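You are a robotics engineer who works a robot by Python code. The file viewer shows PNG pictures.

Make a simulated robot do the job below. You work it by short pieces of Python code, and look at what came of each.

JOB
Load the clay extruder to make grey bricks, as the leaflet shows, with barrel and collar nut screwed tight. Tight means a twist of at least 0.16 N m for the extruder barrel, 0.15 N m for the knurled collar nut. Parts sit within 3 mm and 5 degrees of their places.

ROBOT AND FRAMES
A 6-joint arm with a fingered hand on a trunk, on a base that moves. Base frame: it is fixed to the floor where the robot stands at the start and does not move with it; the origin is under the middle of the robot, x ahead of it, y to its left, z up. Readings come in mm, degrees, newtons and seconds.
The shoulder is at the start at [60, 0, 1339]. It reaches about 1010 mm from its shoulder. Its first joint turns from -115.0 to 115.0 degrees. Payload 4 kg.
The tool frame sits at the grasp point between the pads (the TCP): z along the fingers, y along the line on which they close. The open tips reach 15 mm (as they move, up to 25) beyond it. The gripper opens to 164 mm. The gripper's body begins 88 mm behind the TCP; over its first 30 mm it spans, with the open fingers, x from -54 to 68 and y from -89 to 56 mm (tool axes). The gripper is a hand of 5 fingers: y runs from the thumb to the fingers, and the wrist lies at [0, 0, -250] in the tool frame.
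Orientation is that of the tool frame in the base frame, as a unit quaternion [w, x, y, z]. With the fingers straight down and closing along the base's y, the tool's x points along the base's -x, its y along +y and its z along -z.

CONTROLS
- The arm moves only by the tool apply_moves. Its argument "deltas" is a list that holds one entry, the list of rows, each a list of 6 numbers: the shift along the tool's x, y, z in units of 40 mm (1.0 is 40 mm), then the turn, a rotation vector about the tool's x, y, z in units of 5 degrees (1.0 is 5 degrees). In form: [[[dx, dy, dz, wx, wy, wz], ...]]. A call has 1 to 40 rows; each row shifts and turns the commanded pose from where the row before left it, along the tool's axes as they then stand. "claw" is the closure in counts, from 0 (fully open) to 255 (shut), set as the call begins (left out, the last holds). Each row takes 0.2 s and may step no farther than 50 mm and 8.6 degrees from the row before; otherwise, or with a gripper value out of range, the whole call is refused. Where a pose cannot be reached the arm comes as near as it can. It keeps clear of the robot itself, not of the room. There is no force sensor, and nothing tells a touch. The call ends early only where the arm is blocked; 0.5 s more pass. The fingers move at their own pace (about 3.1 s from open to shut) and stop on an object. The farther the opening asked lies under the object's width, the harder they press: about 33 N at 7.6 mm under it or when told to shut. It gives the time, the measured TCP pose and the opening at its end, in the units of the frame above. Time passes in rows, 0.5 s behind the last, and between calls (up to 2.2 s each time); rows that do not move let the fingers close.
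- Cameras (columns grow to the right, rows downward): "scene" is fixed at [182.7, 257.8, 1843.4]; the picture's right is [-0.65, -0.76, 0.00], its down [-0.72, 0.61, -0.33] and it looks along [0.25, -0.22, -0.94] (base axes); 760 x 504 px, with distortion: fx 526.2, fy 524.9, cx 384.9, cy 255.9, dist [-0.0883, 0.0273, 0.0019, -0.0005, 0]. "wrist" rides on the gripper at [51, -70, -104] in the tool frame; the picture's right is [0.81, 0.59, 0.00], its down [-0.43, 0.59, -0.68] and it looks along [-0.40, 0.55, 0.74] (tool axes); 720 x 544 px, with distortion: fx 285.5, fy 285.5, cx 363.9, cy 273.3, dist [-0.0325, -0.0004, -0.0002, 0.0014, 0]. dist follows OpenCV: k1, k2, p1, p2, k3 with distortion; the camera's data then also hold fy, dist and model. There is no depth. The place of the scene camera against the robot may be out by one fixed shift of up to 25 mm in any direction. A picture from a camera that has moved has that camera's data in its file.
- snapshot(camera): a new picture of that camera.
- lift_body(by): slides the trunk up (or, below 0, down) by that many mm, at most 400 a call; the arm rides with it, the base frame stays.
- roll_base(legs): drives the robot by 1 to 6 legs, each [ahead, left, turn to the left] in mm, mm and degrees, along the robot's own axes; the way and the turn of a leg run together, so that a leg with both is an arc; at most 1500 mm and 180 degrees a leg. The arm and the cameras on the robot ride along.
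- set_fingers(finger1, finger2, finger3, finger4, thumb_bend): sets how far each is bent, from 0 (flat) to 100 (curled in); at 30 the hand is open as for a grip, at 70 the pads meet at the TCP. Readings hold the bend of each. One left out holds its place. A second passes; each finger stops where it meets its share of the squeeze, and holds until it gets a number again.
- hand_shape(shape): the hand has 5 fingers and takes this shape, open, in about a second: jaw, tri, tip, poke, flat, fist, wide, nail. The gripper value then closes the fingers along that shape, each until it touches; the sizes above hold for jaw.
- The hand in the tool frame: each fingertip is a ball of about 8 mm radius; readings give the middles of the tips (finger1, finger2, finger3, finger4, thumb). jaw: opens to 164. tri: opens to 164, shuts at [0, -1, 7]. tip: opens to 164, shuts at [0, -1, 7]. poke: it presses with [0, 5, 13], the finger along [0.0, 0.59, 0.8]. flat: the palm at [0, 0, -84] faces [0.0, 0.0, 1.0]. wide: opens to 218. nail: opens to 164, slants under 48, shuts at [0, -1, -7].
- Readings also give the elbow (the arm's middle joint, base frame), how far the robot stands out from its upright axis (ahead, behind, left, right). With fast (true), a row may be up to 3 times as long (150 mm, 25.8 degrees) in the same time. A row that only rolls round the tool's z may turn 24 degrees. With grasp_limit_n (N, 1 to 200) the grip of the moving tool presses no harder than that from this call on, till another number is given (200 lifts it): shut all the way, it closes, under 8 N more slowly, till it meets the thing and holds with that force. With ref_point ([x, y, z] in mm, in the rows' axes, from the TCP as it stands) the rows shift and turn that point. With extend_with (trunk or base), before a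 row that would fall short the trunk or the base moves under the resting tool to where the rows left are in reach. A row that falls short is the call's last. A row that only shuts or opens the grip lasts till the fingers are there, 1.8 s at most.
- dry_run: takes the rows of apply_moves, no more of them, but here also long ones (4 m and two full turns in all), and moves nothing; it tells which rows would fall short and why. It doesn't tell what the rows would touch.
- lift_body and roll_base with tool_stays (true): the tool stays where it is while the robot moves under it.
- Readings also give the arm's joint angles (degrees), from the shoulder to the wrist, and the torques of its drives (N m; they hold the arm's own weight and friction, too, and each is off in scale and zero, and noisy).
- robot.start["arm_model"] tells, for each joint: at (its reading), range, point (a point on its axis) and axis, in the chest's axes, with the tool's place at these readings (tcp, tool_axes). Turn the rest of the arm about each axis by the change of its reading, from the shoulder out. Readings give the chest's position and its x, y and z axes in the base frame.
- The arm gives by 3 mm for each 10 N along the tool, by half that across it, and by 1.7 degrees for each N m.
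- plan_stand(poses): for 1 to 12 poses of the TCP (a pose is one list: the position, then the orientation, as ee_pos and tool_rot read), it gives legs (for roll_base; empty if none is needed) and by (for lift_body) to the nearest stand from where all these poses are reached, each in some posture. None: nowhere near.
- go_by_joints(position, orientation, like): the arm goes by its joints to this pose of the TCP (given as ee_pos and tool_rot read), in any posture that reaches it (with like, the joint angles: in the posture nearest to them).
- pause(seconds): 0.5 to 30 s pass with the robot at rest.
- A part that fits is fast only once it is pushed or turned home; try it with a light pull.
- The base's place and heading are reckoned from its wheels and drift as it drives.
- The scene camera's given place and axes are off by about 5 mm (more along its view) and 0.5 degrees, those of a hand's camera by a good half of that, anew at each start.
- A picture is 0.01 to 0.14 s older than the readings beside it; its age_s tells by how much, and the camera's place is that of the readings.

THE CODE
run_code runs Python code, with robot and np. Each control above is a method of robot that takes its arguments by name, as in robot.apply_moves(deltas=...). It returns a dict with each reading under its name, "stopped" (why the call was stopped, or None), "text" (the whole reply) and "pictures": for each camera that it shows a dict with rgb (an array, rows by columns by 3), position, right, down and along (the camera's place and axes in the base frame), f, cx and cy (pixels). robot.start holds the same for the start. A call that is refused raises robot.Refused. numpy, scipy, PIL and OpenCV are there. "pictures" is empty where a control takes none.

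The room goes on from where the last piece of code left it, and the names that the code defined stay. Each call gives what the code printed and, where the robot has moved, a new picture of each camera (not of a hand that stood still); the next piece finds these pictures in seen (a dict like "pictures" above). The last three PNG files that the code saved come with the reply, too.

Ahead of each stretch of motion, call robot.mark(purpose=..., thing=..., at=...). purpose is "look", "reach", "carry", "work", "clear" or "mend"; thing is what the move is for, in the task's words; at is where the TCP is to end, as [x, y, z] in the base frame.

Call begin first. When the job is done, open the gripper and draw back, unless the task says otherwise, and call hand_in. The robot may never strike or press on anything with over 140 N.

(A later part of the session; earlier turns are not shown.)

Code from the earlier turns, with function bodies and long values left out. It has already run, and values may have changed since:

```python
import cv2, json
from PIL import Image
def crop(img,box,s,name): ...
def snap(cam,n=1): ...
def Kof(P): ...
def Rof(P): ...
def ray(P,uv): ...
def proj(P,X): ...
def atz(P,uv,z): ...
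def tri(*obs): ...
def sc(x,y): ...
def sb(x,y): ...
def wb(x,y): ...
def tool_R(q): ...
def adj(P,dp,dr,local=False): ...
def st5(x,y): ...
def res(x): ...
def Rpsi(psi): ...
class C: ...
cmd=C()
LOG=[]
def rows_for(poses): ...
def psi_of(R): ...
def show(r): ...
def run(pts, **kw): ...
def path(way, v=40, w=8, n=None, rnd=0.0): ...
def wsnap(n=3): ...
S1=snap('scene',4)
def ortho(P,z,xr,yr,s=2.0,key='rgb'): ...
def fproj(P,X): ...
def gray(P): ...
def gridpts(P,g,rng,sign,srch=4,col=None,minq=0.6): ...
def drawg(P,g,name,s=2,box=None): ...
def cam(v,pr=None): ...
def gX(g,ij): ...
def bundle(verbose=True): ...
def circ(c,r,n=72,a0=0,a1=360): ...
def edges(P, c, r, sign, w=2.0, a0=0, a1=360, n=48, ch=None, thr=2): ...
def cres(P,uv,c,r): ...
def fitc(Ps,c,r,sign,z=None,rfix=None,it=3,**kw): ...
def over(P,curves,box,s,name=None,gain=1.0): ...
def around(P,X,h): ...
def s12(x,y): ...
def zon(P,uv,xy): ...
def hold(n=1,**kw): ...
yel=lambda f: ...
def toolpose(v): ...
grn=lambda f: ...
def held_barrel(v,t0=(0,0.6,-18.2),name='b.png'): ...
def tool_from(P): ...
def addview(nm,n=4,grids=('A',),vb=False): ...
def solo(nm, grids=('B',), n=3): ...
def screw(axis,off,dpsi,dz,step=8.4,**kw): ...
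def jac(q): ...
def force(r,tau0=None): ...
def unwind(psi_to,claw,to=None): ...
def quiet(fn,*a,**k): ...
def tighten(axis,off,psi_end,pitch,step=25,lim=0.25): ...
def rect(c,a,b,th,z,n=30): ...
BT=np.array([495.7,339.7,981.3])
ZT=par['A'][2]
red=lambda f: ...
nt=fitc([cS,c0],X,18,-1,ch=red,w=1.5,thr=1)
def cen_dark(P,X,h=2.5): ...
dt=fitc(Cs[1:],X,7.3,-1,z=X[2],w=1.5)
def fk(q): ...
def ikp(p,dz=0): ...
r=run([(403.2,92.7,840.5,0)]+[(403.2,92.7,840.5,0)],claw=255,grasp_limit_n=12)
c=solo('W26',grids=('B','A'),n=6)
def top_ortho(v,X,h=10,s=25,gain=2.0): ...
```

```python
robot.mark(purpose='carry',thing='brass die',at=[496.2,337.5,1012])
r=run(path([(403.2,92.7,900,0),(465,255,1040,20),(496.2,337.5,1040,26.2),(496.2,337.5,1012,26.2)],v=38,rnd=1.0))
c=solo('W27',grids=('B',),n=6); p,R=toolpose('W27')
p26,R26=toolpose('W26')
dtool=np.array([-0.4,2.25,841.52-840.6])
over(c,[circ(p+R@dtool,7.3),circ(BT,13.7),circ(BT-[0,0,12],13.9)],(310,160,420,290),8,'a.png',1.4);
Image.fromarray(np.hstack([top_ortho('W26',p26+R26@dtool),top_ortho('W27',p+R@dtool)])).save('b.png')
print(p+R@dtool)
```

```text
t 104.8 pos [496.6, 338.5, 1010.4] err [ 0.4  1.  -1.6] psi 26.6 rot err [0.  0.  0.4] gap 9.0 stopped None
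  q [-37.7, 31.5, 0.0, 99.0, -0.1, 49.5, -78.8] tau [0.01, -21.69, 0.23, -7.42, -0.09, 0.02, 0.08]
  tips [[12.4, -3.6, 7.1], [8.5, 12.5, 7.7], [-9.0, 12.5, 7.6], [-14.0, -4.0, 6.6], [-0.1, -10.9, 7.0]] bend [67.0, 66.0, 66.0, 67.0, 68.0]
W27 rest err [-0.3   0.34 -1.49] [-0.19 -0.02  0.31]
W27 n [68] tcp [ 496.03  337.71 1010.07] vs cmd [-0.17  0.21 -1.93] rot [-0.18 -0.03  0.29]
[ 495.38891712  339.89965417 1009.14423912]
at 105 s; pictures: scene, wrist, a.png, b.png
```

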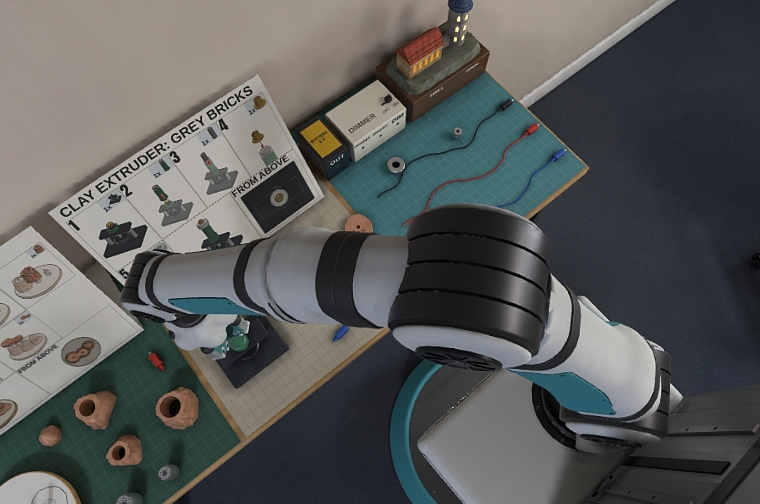

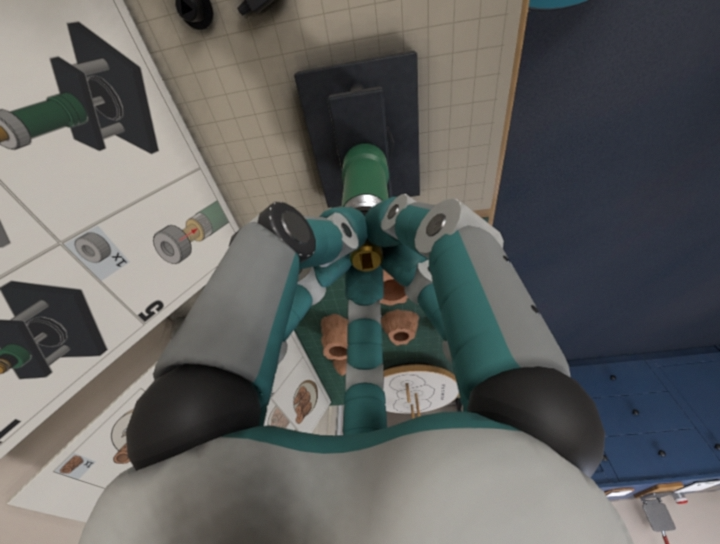

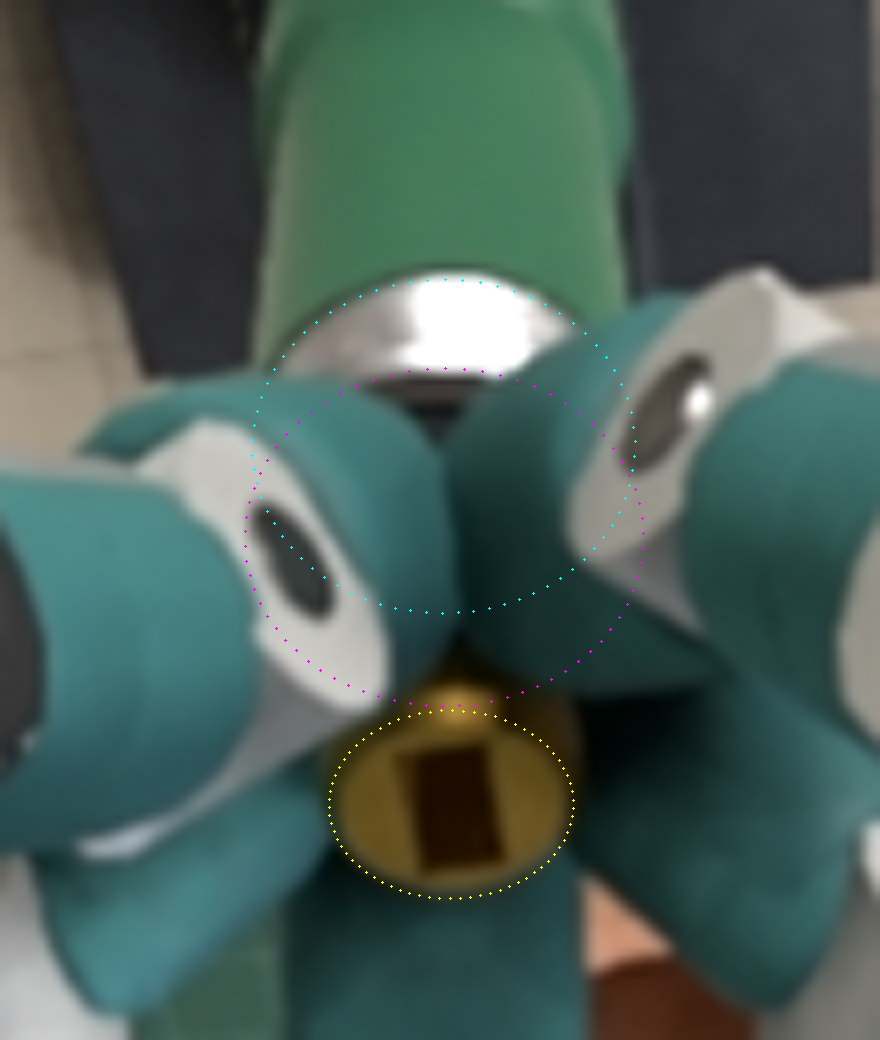

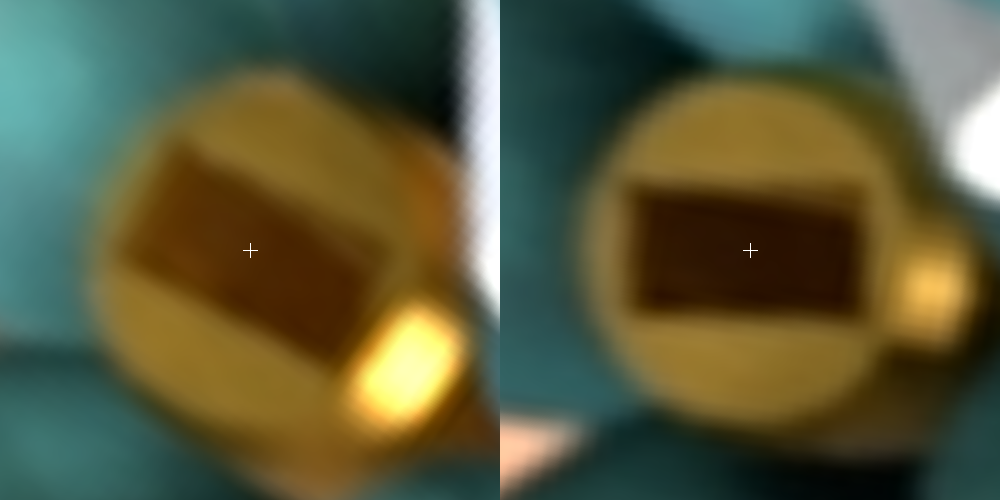

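```python
TAU0=np.array([0,-22.0,0,-7.2,-0.15,0.05,0.1])
robot.mark(purpose='carry',thing='brass die',at=[496.3,337.5,1000])
r=run([(496.5,337.4,z,26.2) for z in (1010,1007,1004,1002,1000.3)]); force(r)
c=solo('W28',grids=('B',),n=6); p,R=toolpose('W28')
over(c,[circ(p+R@dtool,7.3),circ(BT,13.7),circ(BT-[0,0,12],13.9)],(310,160,420,290),8,'a.png',1.4);
Image.fromarray(top_ortho('W28',p+R@dtool)).save('b.png')
print(p+R@dtool)
```

```text
t 105.9 pos [497.0, 338.4, 1000.8] err [0.5 1.  0.5] psi 26.6 rot err [ 0.03 -0.11  0.4 ] gap 9.0 stopped None
  q [-37.6, 32.4, 0.0, 99.1, -0.1, 48.4, -78.9] tau [0.17, -21.15, 0.29, -7.31, -0.1, 0.1, 0.1]
  tips [[12.4, -3.6, 7.1], [8.5, 12.5, 7.7], [-9.0, 12.5, 7.6], [-14.0, -4.0, 6.6], [-0.1, -10.9, 7.0]] bend [67.0, 66.0, 66.0, 67.0, 68.0]
  hand pushes with [-0.  -0.  -0.8] N; tau7 0.1
W28 rest err [-0.25  0.53  0.38] [-0.15 -0.01  0.33]
W28 n [66] tcp [ 496.69  337.51 1000.58] vs cmd [0.19 0.11 0.28] rot [-0.14 -0.03  0.28]
[496.05005201 339.69668551 999.65303411]
at 106 s; pictures: scene, wrist, a.png, b.png
```

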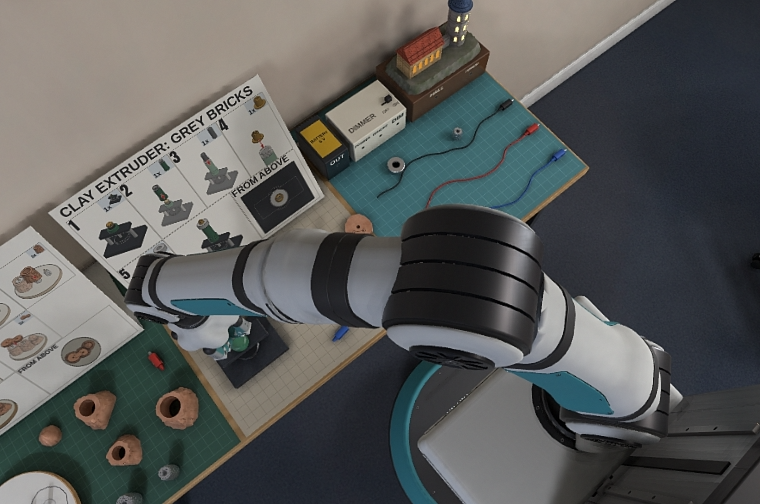

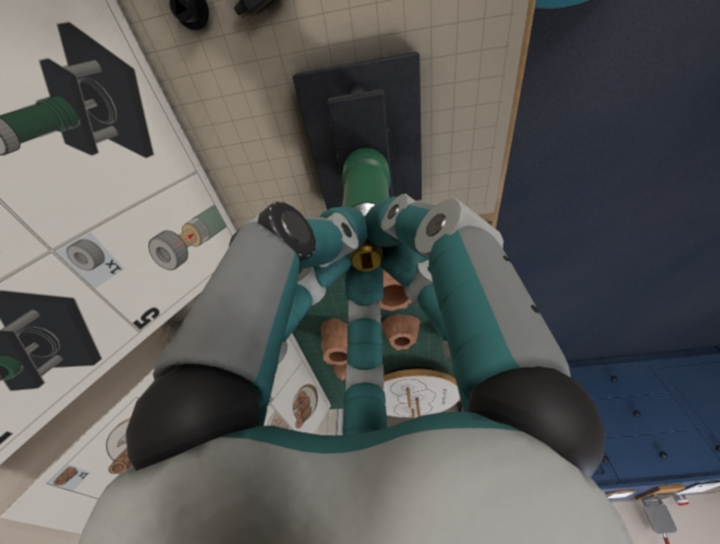

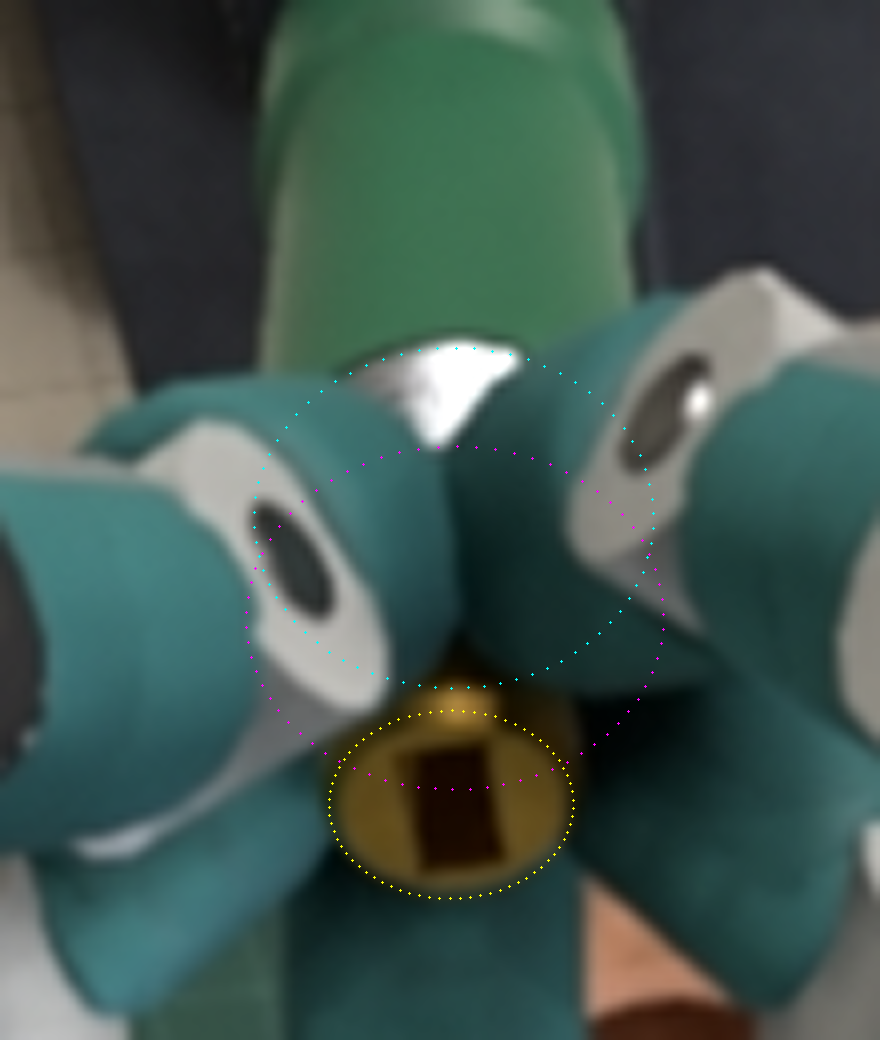

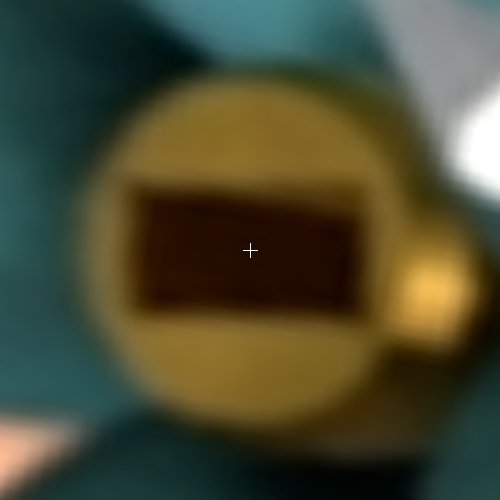

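```python
r=run([(496.3,337.4,z,26.2) for z in (999,997.6)]); force(r)
c=solo('W29',grids=('B',),n=6); p,R=toolpose('W29')
Image.fromarray(np.hstack([top_ortho('W28',toolpose('W28')[0]+toolpose('W28')[1]@dtool),top_ortho('W29',p+R@dtool)])).save('b.png')
print(p+R@dtool)
```

```text
t 106.4 pos [496.9, 338.4, 1000.6] err [0.6 1.  3. ] psi 26.5 rot err [-0.09 -0.14  0.29] gap 9.1 stopped None
  q [-37.6, 32.4, 0.0, 99.2, 0.1, 48.2, -79.0] tau [0.55, -17.09, -0.02, -5.84, -0.28, -0.06, 0.07]
  tips [[12.4, -3.6, 7.1], [8.5, 12.5, 7.7], [-9.0, 12.5, 7.6], [-14.0, -4.0, 6.6], [-0.1, -10.9, 7.0]] bend [67.0, 66.0, 66.0, 67.0, 68.0]
  hand pushes with [ 1.1 -0.2 -7.8] N; tau7 0.07
W29 rest err [ 1.45 -0.74  3.89] [-0.02 -0.11  0.31]
W29 n [65] tcp [ 496.65  337.44 1000.38] vs cmd [0.35 0.04 2.78] rot [ 0.02 -0.08  0.29]
[496.00173995 339.63694987 999.46460613]
at 106 s; pictures: scene, wrist, b.png
```

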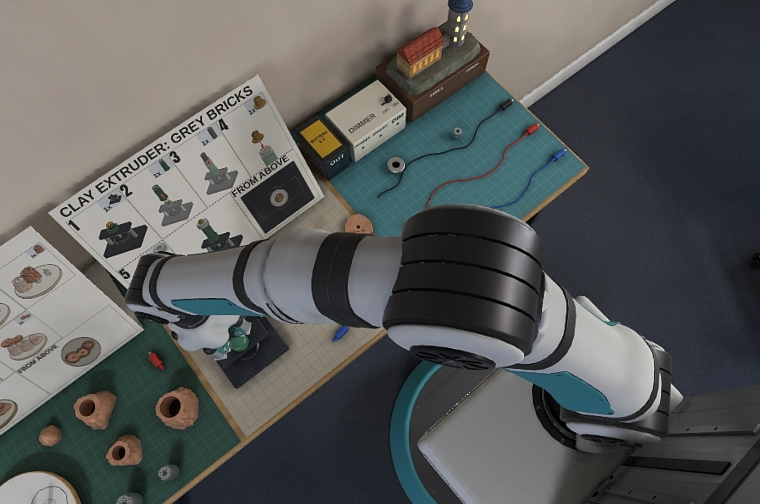

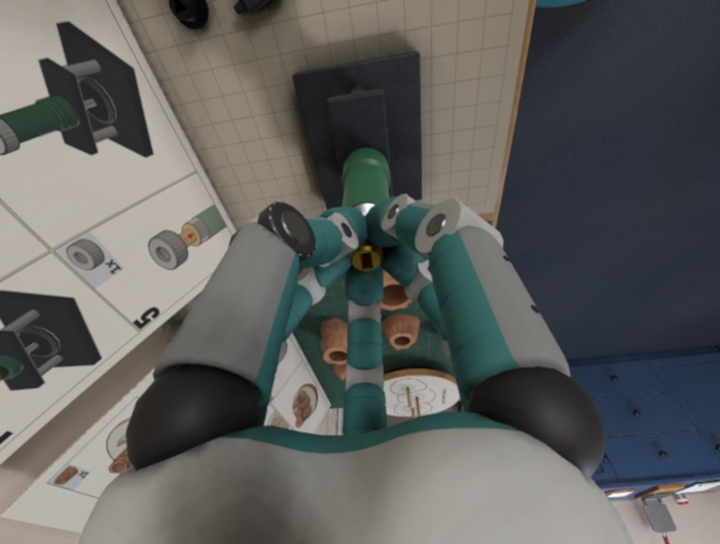

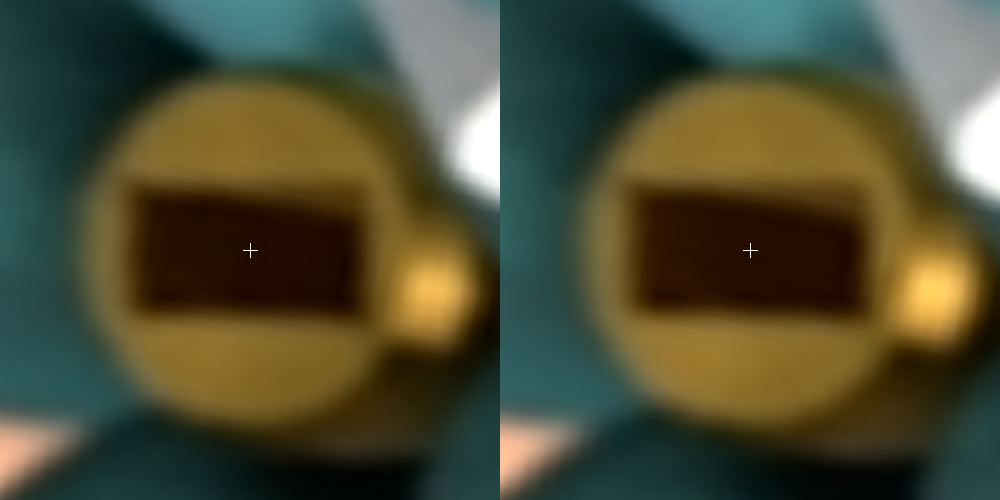

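```python
robot.mark(purpose='clear',thing='brass die',at=[496.3,337.5,1001])
r=run([(496.3,337.4,1000.3,26.2)]*4,claw=196)
c=solo('W30',grids=('B',),n=6); p,R=toolpose('W30')
DT=np.r_[BT[:2],999.3]
over(c,[circ(DT,7.3),circ(BT,13.7),circ(BT+[0,0,2.5],13.3)],(320,190,410,290),10,'a.png',1.4);
Image.fromarray(top_ortho('W30',DT)).save('b.png')
```

```text
t 107.5 pos [496.8, 336.4, 1000.7] err [ 0.5 -1.   0.4] psi 26.5 rot err [-0.03  0.11  0.29] gap 38.0 stopped None
  q [-37.6, 32.3, 0.0, 99.3, -0.1, 48.3, -78.9] tau [-0.38, -20.92, -0.1, -7.81, -0.16, 0.11, 0.14]
  tips [[25.4, -8.7, 6.2], [16.3, 21.7, 7.3], [-16.6, 22.1, 6.8], [-26.3, -8.5, 5.7], [0.0, -27.8, 7.5]] bend [61.0, 61.0, 61.0, 61.0, 61.0]
W30 rest err [ 0.56 -0.18  0.87] [-0.16 -0.04  0.36]
W30 n [54] tcp [496.2  336.69 999.64] vs cmd [-0.1  -0.71 -0.66] rot [-0.17 -0.02  0.27]
at 108 s; pictures: scene, wrist, a.png, b.png
```

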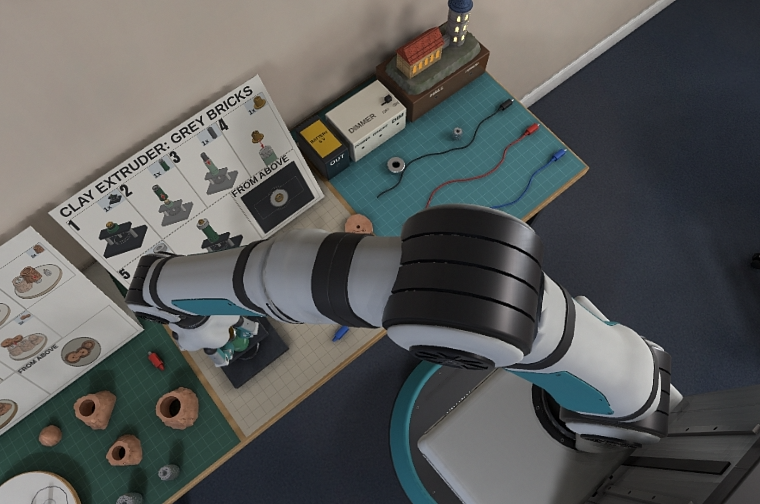

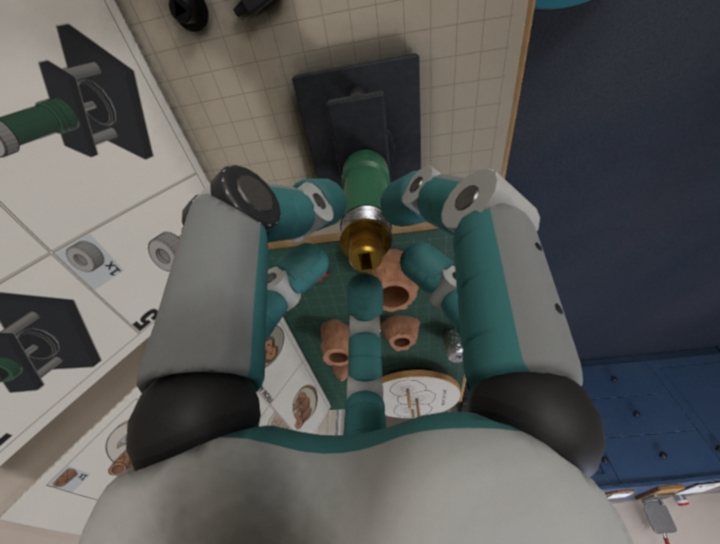

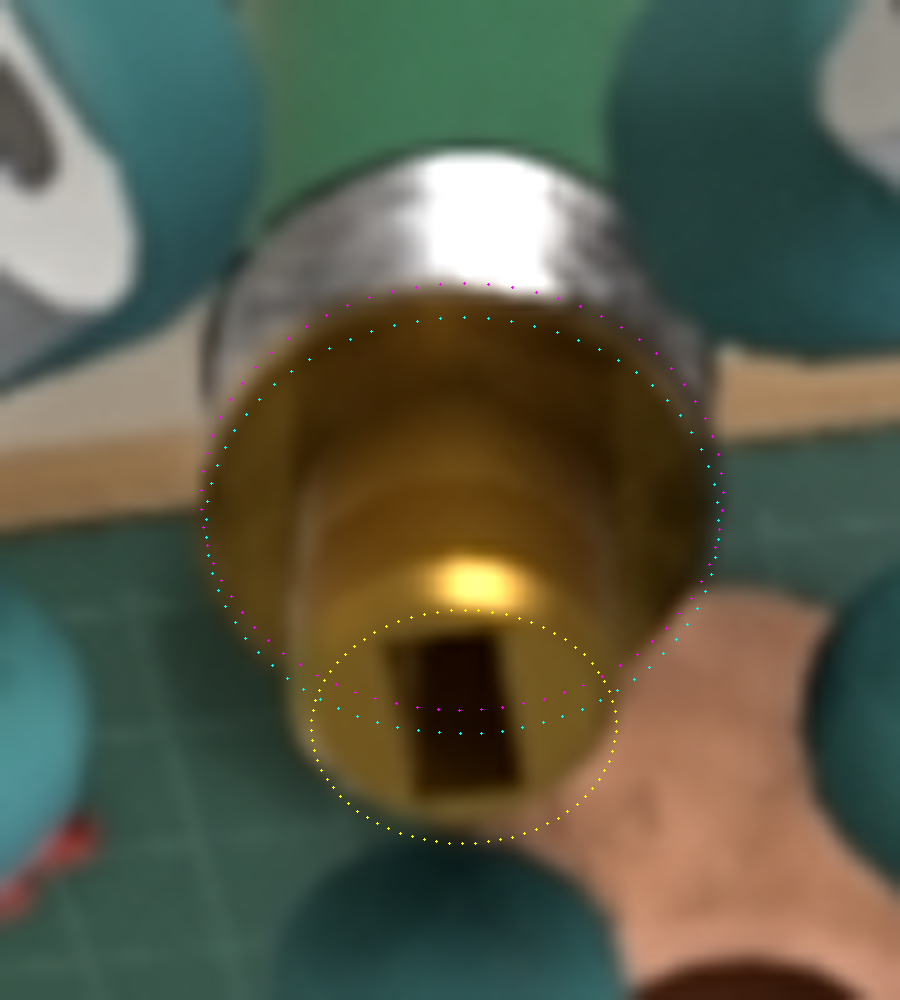

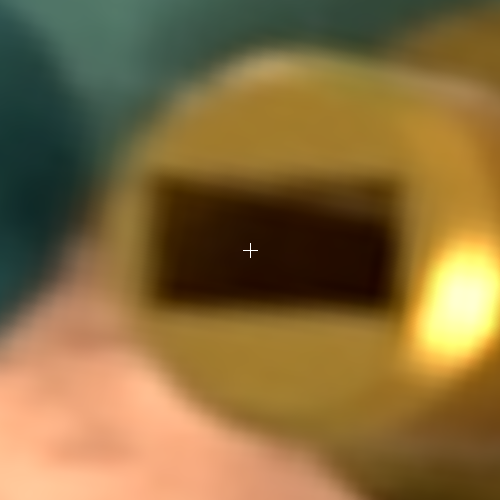

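```python
cS,c0=cam('S'),cam('W0')
def s4(x,y): return (320+(x+.5)/4-.5,60+(y+.5)/4-.5)
print('dimmer foot',atz(cS,s4(143,404),ZT).round(),atz(cS,s4(342,275),ZT).round(),'hall',atz(cS,s4(370,247),ZT).round())
print('dimmer top',tri((cS,s4(133,330)),(c0,wb(362,785)))[0].round(),tri((cS,s4(346,196)),(c0,wb(143,640)))[0].round())
def knuckle(v,uv):
    c=cam(v);p,R=toolpose(v); o=R.T@(c['position']-p); d=R.T@ray(c,uv); return (o+d*(11-o[0])/d[0]).round()
print('gap36',knuckle('W23',(253,192)),knuckle('W23',(322,204)),'gap74',knuckle('W1',(211,167)),knuckle('W1',(289,172)))
```

```text
dimmer foot [684. -82. 820.] [ 675. -220.  820.] hall [ 679. -245.  820.]
dimmer top [683. -81. 894.] [ 678. -222.  895.]
gap36 [ 11. -60. -41.] [ 11. -39. -17.] gap74 [ 11. -69. -45.] [ 11. -54. -19.]
at 108 s; pictures: none, as the robot has not moved
```

```python
v='W12'; c=cam(v); p,R=toolpose(v)
def disc(x,y,z,r,n=40):
    a=np.linspace(0,2*np.pi,n,endpoint=False); return p+np.c_[np.full(n,x),y+r*np.cos(a),z+r*np.sin(a)]@R.T
k=knuckle(v,(237,188)); print(k)
over(c,[disc(11,k[1],k[2],11),disc(-11,k[1],k[2],11),disc(0,k[1],k[2],13)],(130,130,350,330),5,'a.png',1.4);
crop(S1['rgb'],(435,85,545,180),10,'b.png')
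```

```text
[ 11. -63. -45.]
at 108 s; pictures: a.png, b.png
```

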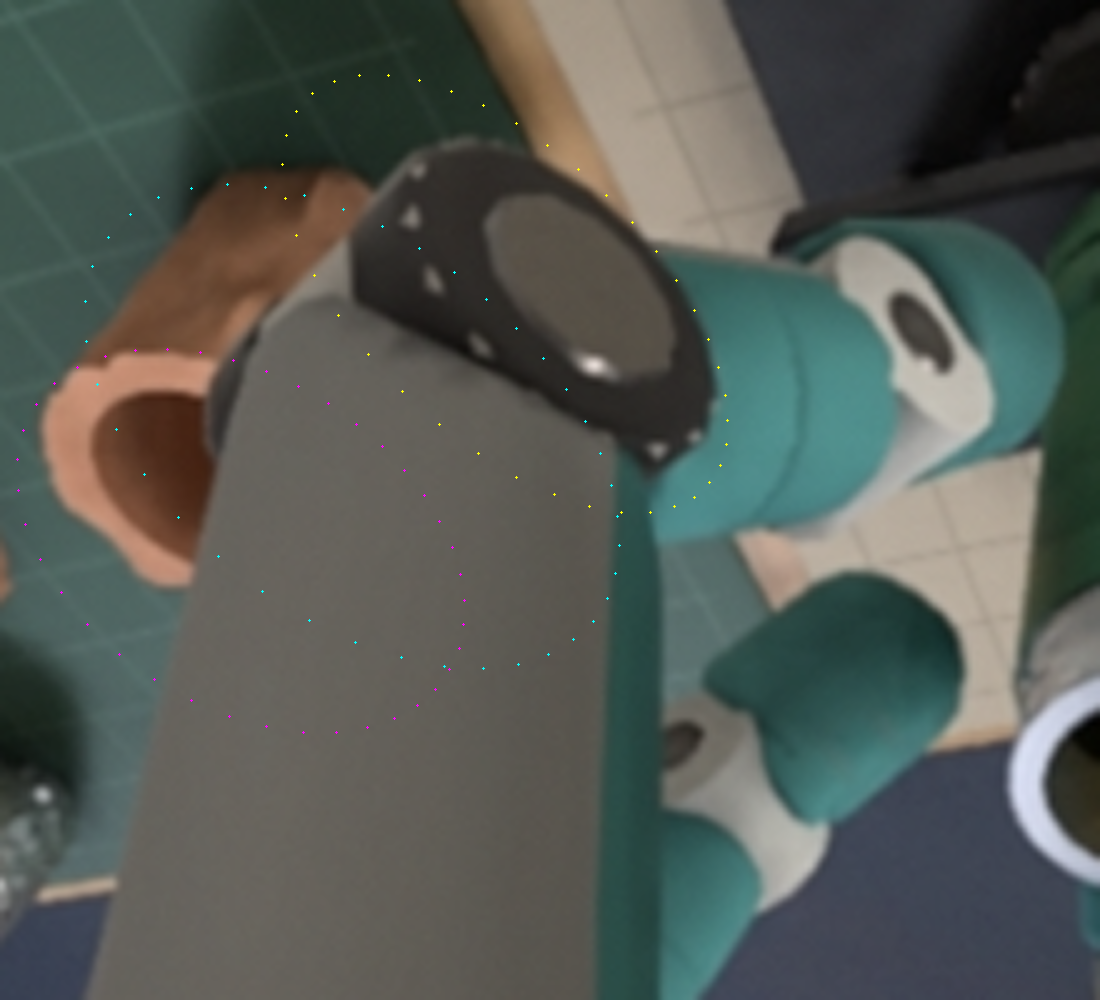

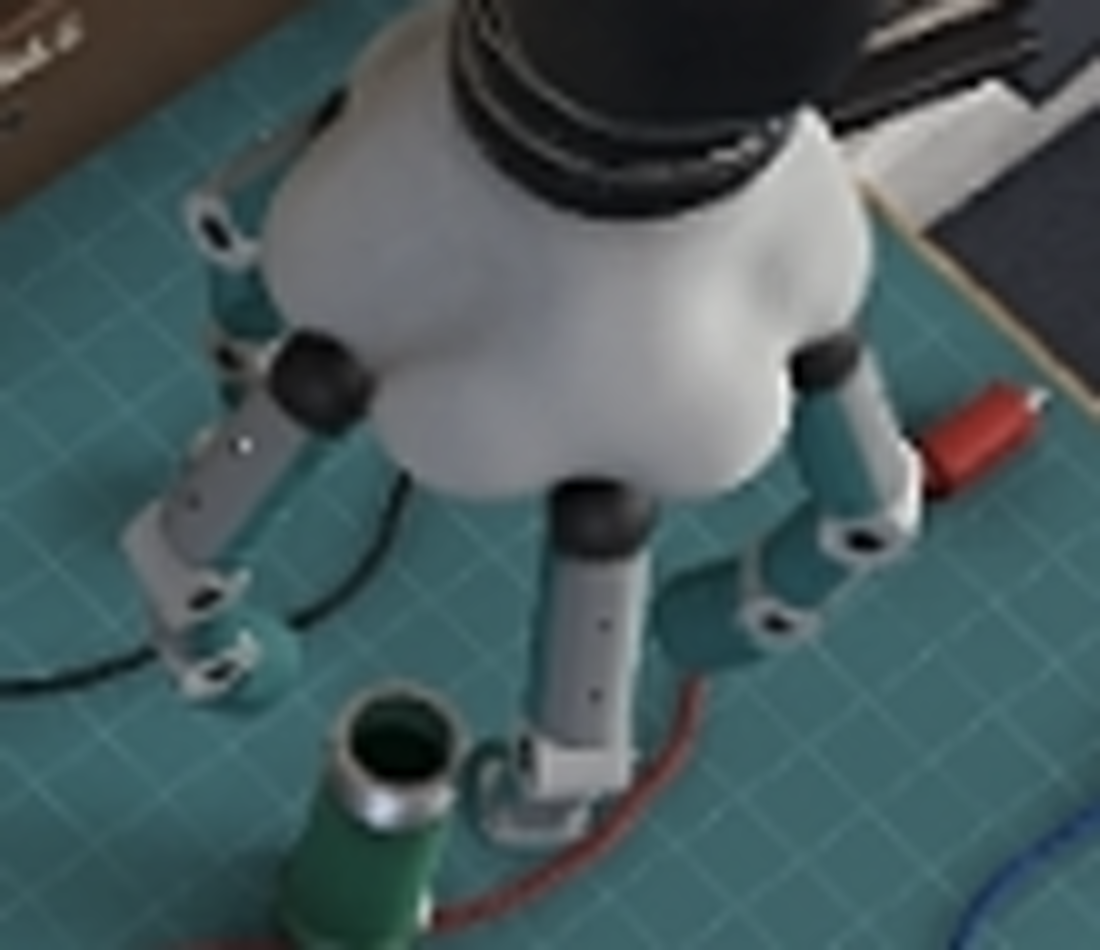

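```python
robot.mark(purpose='reach',thing='knurled collar nut',at=[612,-138,890])
r=run(path([(496.3,337.4,1040,26.2),(520,240,1040,18),(611,-138,950,-20.5),(611,-138,890,-20.5)],v=42,rnd=0.8),claw=182)
c=solo('W31',grids=('A',),n=5); p,R=toolpose('W31')
nt2=fitc([cam('S'),cam('W0'),c],nt[:3],18.5,-1,ch=red,w=1.8,thr=1)
nh=fitc([c],nt2[:3],8.6,1,z=nt2[2],w=2.5)
over(c,[circ(nt2,nt2[3]),circ([*nt2[:2],ZT],19),circ(nh,nh[3])],(320,160,410,260),10,'a.png',1.3);
Image.fromarray(ortho(c,ZT,(580,720),(-240,-40),5)).save('b.png')
```

```text
t 111.9 pos [612.8, -136.8, 892.0] err [1.8 1.2 2. ] psi -20.1 rot err [0.   0.   0.35] gap 46.6 stopped None
  q [14.0, 46.1, 0.0, 94.6, 0.0, 39.2, -83.8] tau [-0.76, -24.56, 0.11, -6.73, -0.23, 0.1, 0.16]
  tips [[28.6, -8.8, 6.4], [18.4, 24.9, 7.0], [-17.9, 24.4, 6.9], [-29.9, -8.8, 6.5], [-0.5, -31.0, 5.6]] bend [59.0, 59.0, 59.0, 59.0, 58.0]
W31 rest err [1.54 0.37 1.86] [-0.11 -0.04  0.34]
W31 n [51] tcp [ 612.58 -137.23  891.2 ] vs cmd [1.58 0.77 1.2 ] rot [-0.13 -0.06  0.35]
circle [ 612.8  -137.97  835.4    19.07] n [48, 48, 30] med 0.2
circle [ 612.94 -137.81  835.4     8.21] n [48] med 0.19
at 112 s; pictures: scene, wrist, a.png, b.png
```

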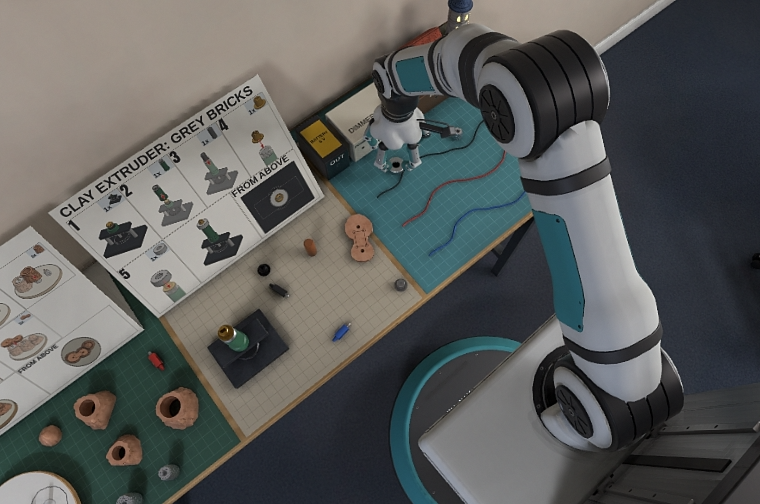

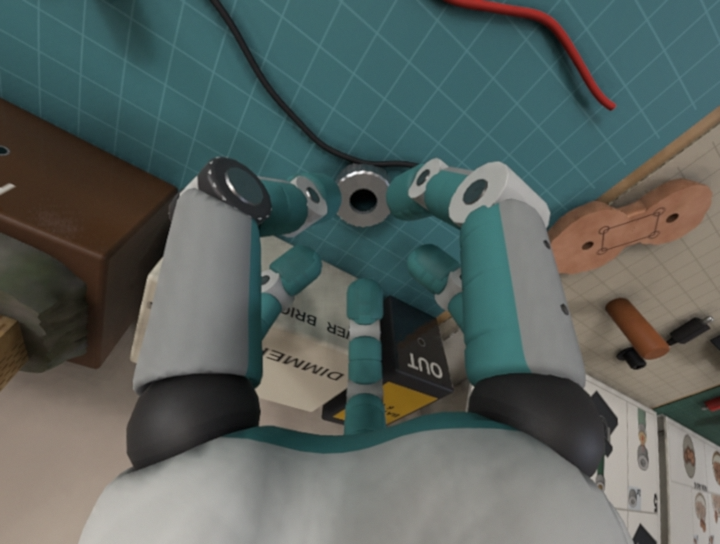

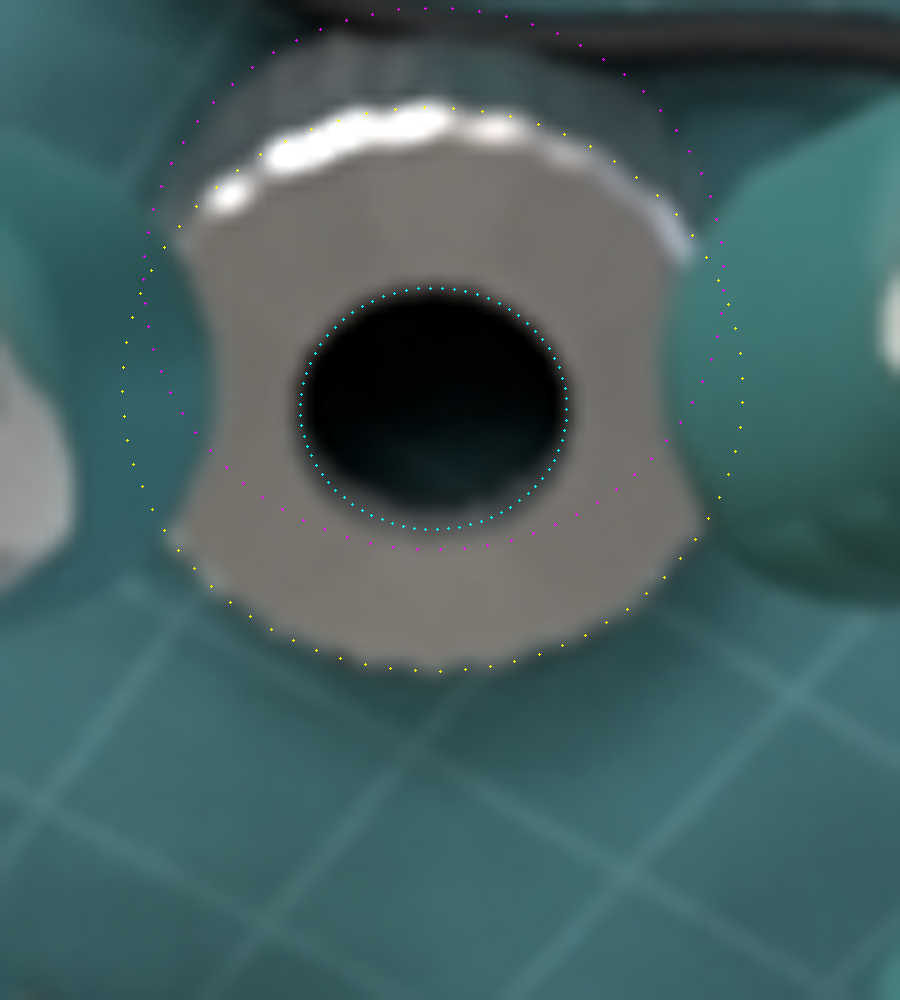

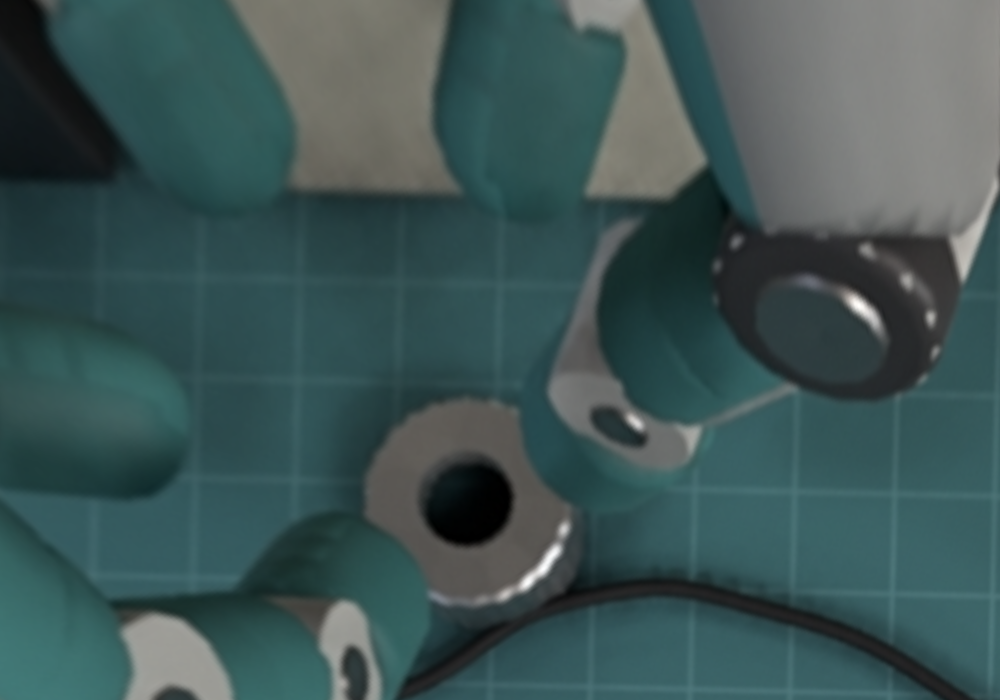

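```python
robot.mark(purpose='reach',thing='knurled collar nut',at=[612.8,-137.9,837])
r=run(path([(611.1,-138.5,870,-20),(611.1,-138.5,836.3,-20)],v=14,rnd=.5))
c=solo('W32',grids=('A',),n=4); p,R=toolpose('W32')
nh2=fitc([cam('W31'),c],nh[:3],8.3,1,w=2.0)
over(c,[circ(nh2,19),circ([*nh2[:2],ZT],19),circ(nh2,nh2[3])],(310,200,420,300),9,'a.png',1.3);
```

```text
t 113.4 pos [615.0, -137.5, 836.5] err [3.9 1.  0.2] psi -19.6 rot err [-0.09  0.13  0.42] gap 47.0 stopped None
  q [14.0, 52.8, 0.0, 91.8, -0.1, 35.4, -84.3] tau [-0.11, -22.5, -0.21, -6.02, -0.14, -0.06, 0.06]
  tips [[28.6, -8.8, 6.4], [19.2, 24.7, 6.4], [-17.9, 24.4, 6.9], [-29.9, -8.8, 6.5], [-0.5, -31.0, 5.6]] bend [59.0, 59.0, 59.0, 59.0, 58.0]
W32 rest err [3.86 0.23 1.09] [-0.04  0.06  0.43]
W32 n [38] tcp [ 614.42 -137.89  837.56] vs cmd [3.32 0.61 1.26] rot [-0.12  0.09  0.36]
circle [ 612.93 -137.88  836.45    8.56] n [40, 40] med 0.12
at 113 s; pictures: scene, wrist, a.png
```

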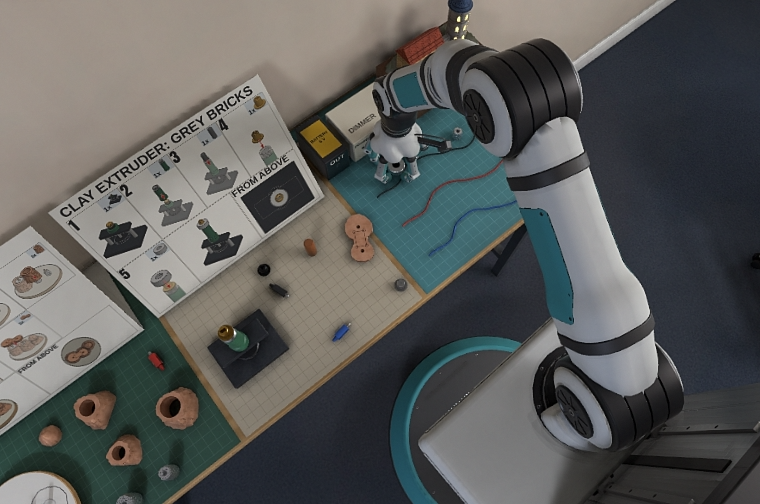

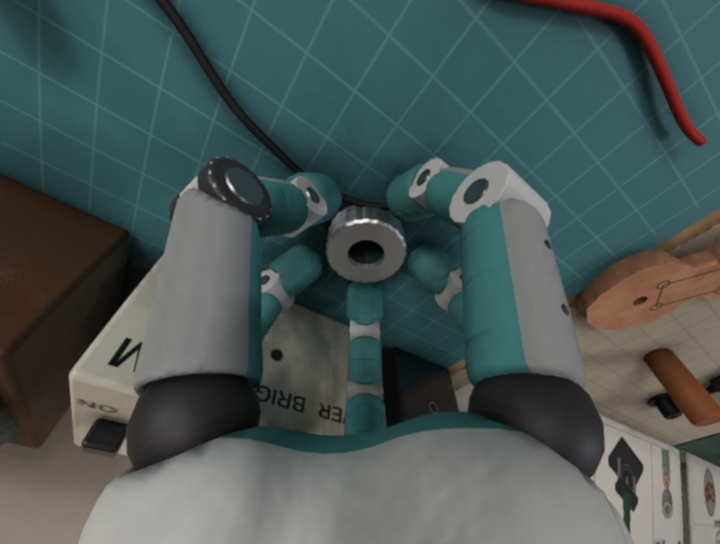

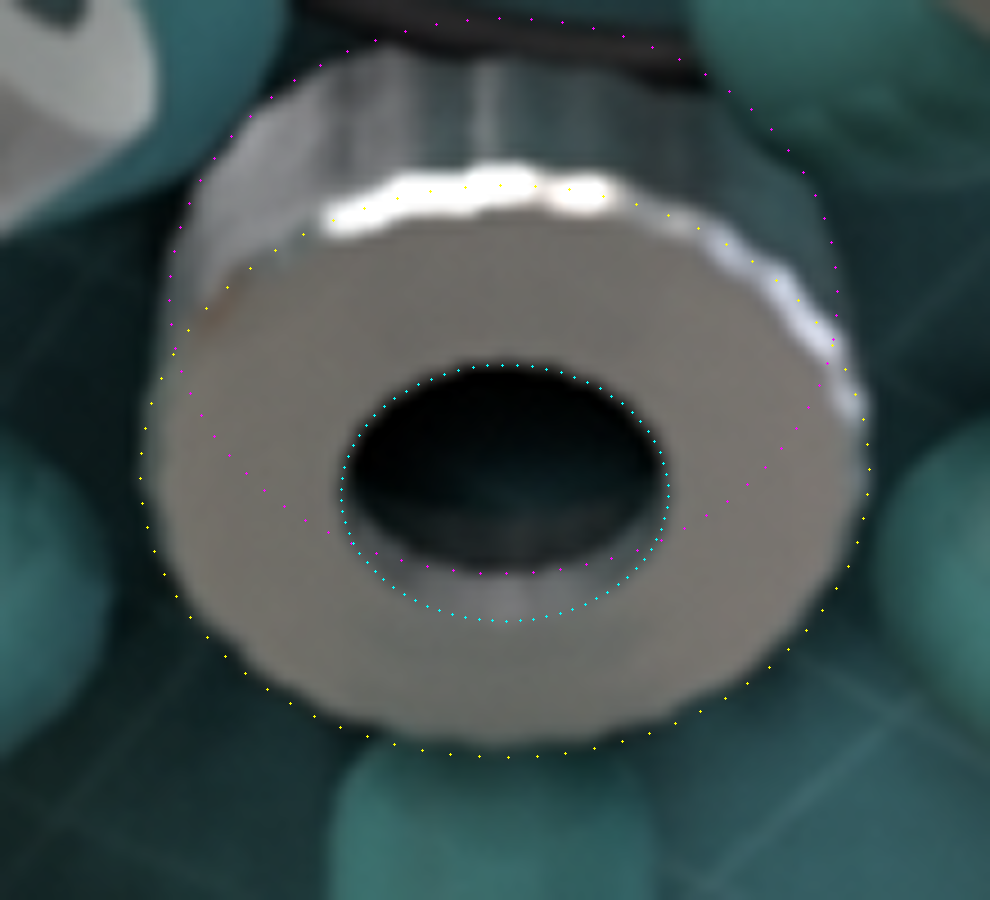

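```python
r=run([(609.6,-138.5,835.9,-20)]*2,claw=255,grasp_limit_n=200)
c=solo('W33',grids=('A',),n=5); p,R=toolpose('W33')
def held_nut(v,t0,name='a.png',extra=[]):
    c=cam(v); p,R=toolpose(v)
    h=fitc([c],p+R@np.array(t0),8.6,1,z=(p+R@np.array(t0))[2],w=2.5)
    h2=fitc([c],h[:3],8.6,1,rfix=8.6,w=1.5)
    print(v,'hole tool',(R.T@(h[:3]-p)).round(2),'r',h[3].round(2),'| by size',(R.T@(h2[:3]-p)).round(2),'tcp',p.round(2))
    over(c,[circ(h,18.5),circ(h[:3]-[0,0,16],19),circ(h,h[3])]+extra,(310,170,420,300),8,name,1.3); return h
h=held_nut('W33',R.T@(np.r_[p[:2],836.6]-p))
```

```text
t 114.3 pos [613.6, -136.7, 838.7] err [4.  1.8 2.8] psi -19.6 rot err [0.02 0.11 0.42] gap 31.2 stopped None
  q [14.0, 52.6, 0.0, 92.1, 0.0, 35.3, -84.4] tau [0.32, -21.03, 0.27, -4.48, -0.16, -0.18, 0.12]
  tips [[23.9, -8.0, 8.6], [15.4, 21.9, 7.8], [-15.6, 20.4, 8.7], [-24.8, -7.7, 6.6], [0.7, -24.9, 7.3]] bend [61.0, 61.0, 61.0, 61.0, 62.0]
W33 rest err [ 3.72 -0.75  2.31] [-0.14  0.14  0.43]
W33 n [40] tcp [ 613.08 -137.72  838.27] vs cmd [3.48 0.78 2.37] rot [-0.08  0.06  0.37]
circle [ 613.3  -137.65  836.6     8.6 ] n [40] med 0.1
circle [ 613.3  -137.65  836.59    8.6 ] n [40] med 0.09
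W33 hole tool [-0.18  0.14  1.67] r 8.6 | by size [-0.19  0.15  1.68] tcp [ 613.08 -137.72  838.27]
at 114 s; pictures: scene, wrist, a.png
```

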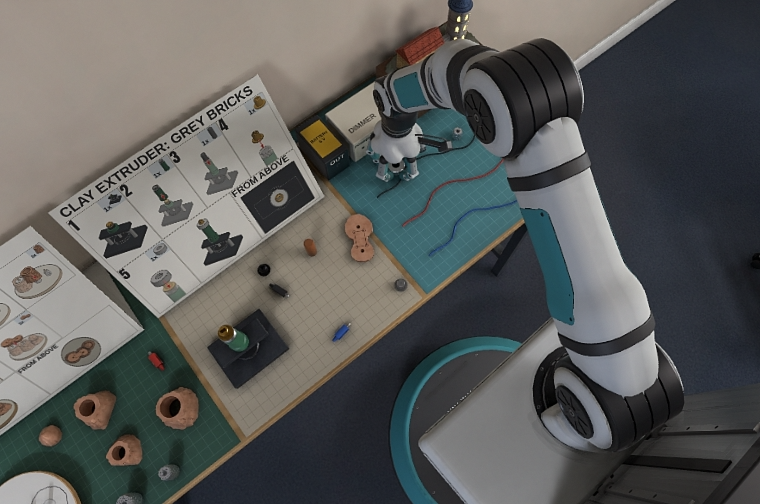

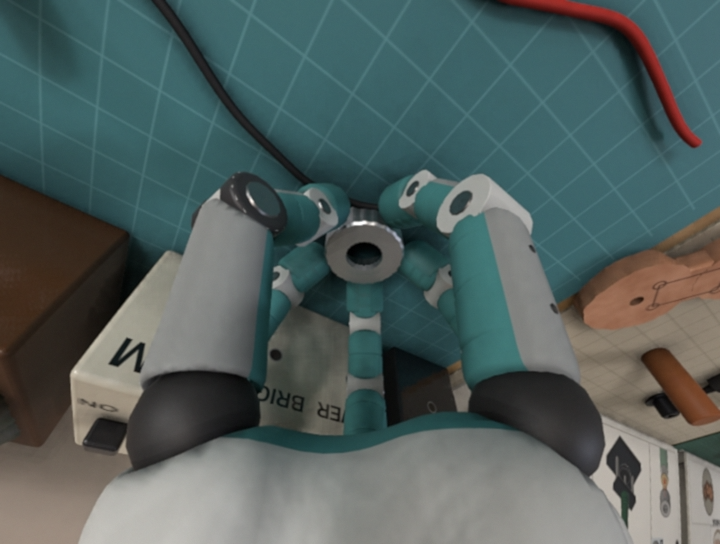

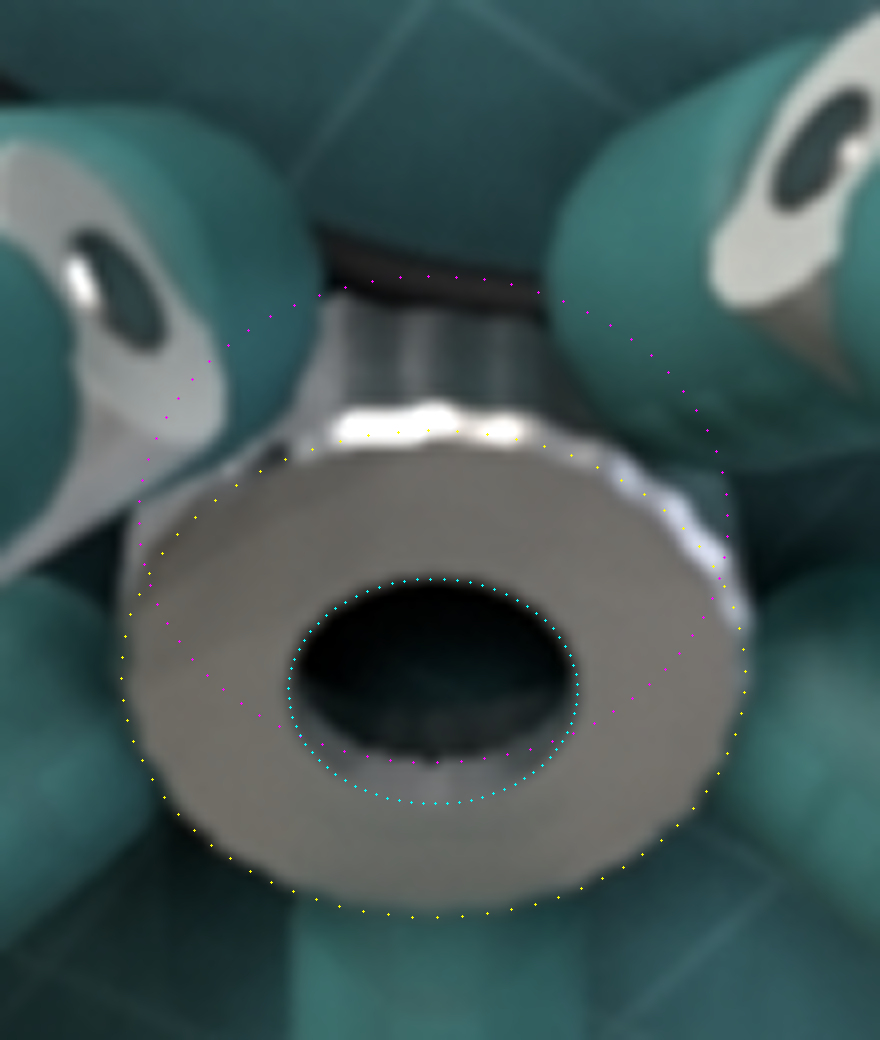

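```python
robot.mark(purpose='carry',thing='knurled collar nut',at=[495.7,339.7,1022])
pts=path([(606,-138,915,-20),(515,250,1050,92),(495.7,338.8,1050,112),(495.7,338.8,1024,112)],v=40,rnd=0.8); print(len(pts))
r=run(pts)
c=solo('W34',grids=('B',),n=5); p,R=toolpose('W34')
h=held_nut('W34',(-0.2,0.15,1.4),extra=[circ(BT,13.7),circ(BT-[0,0,12],13.9)])
print(h[:3]-BT)
```

```text
22
t 119.7 pos [496.7, 338.6, 1021.9] err [ 1.  -0.2 -2.1] psi 112.4 rot err [-0.03  0.16  0.43] gap 34.8 stopped None
  q [-37.6, 30.3, 0.0, 98.9, 0.2, 50.7, -165.0] tau [-0.21, -22.09, 0.02, -8.04, -0.09, 0.02, 0.13]
  tips [[21.9, -6.7, 6.4], [12.9, 18.5, 5.3], [-14.4, 19.0, 4.5], [-21.9, -7.2, 5.5], [-0.6, -23.1, 5.2]] bend [63.0, 63.0, 63.0, 63.0, 61.0]
W34 rest err [ 0.6  -2.03 -1.2 ] [0.04 0.12 0.46]
W34 n [99] tcp [ 496.27  337.84 1022.09] vs cmd [ 0.57 -0.96 -1.91] rot [0.1  0.06 0.42]
circle [ 494.82  338.56 1020.69    8.85] n [48] med 0.11
circle [ 497.22  337.96 1023.66    8.6 ] n [48] med 0.11
W34 hole tool [-1.22  1.06  1.4 ] r 8.85 | by size [ 0.25 -0.92 -1.57] tcp [ 496.27  337.84 1022.09]
[-0.87575874 -1.13793442 39.39238648]
at 120 s; pictures: scene, wrist, a.png
```

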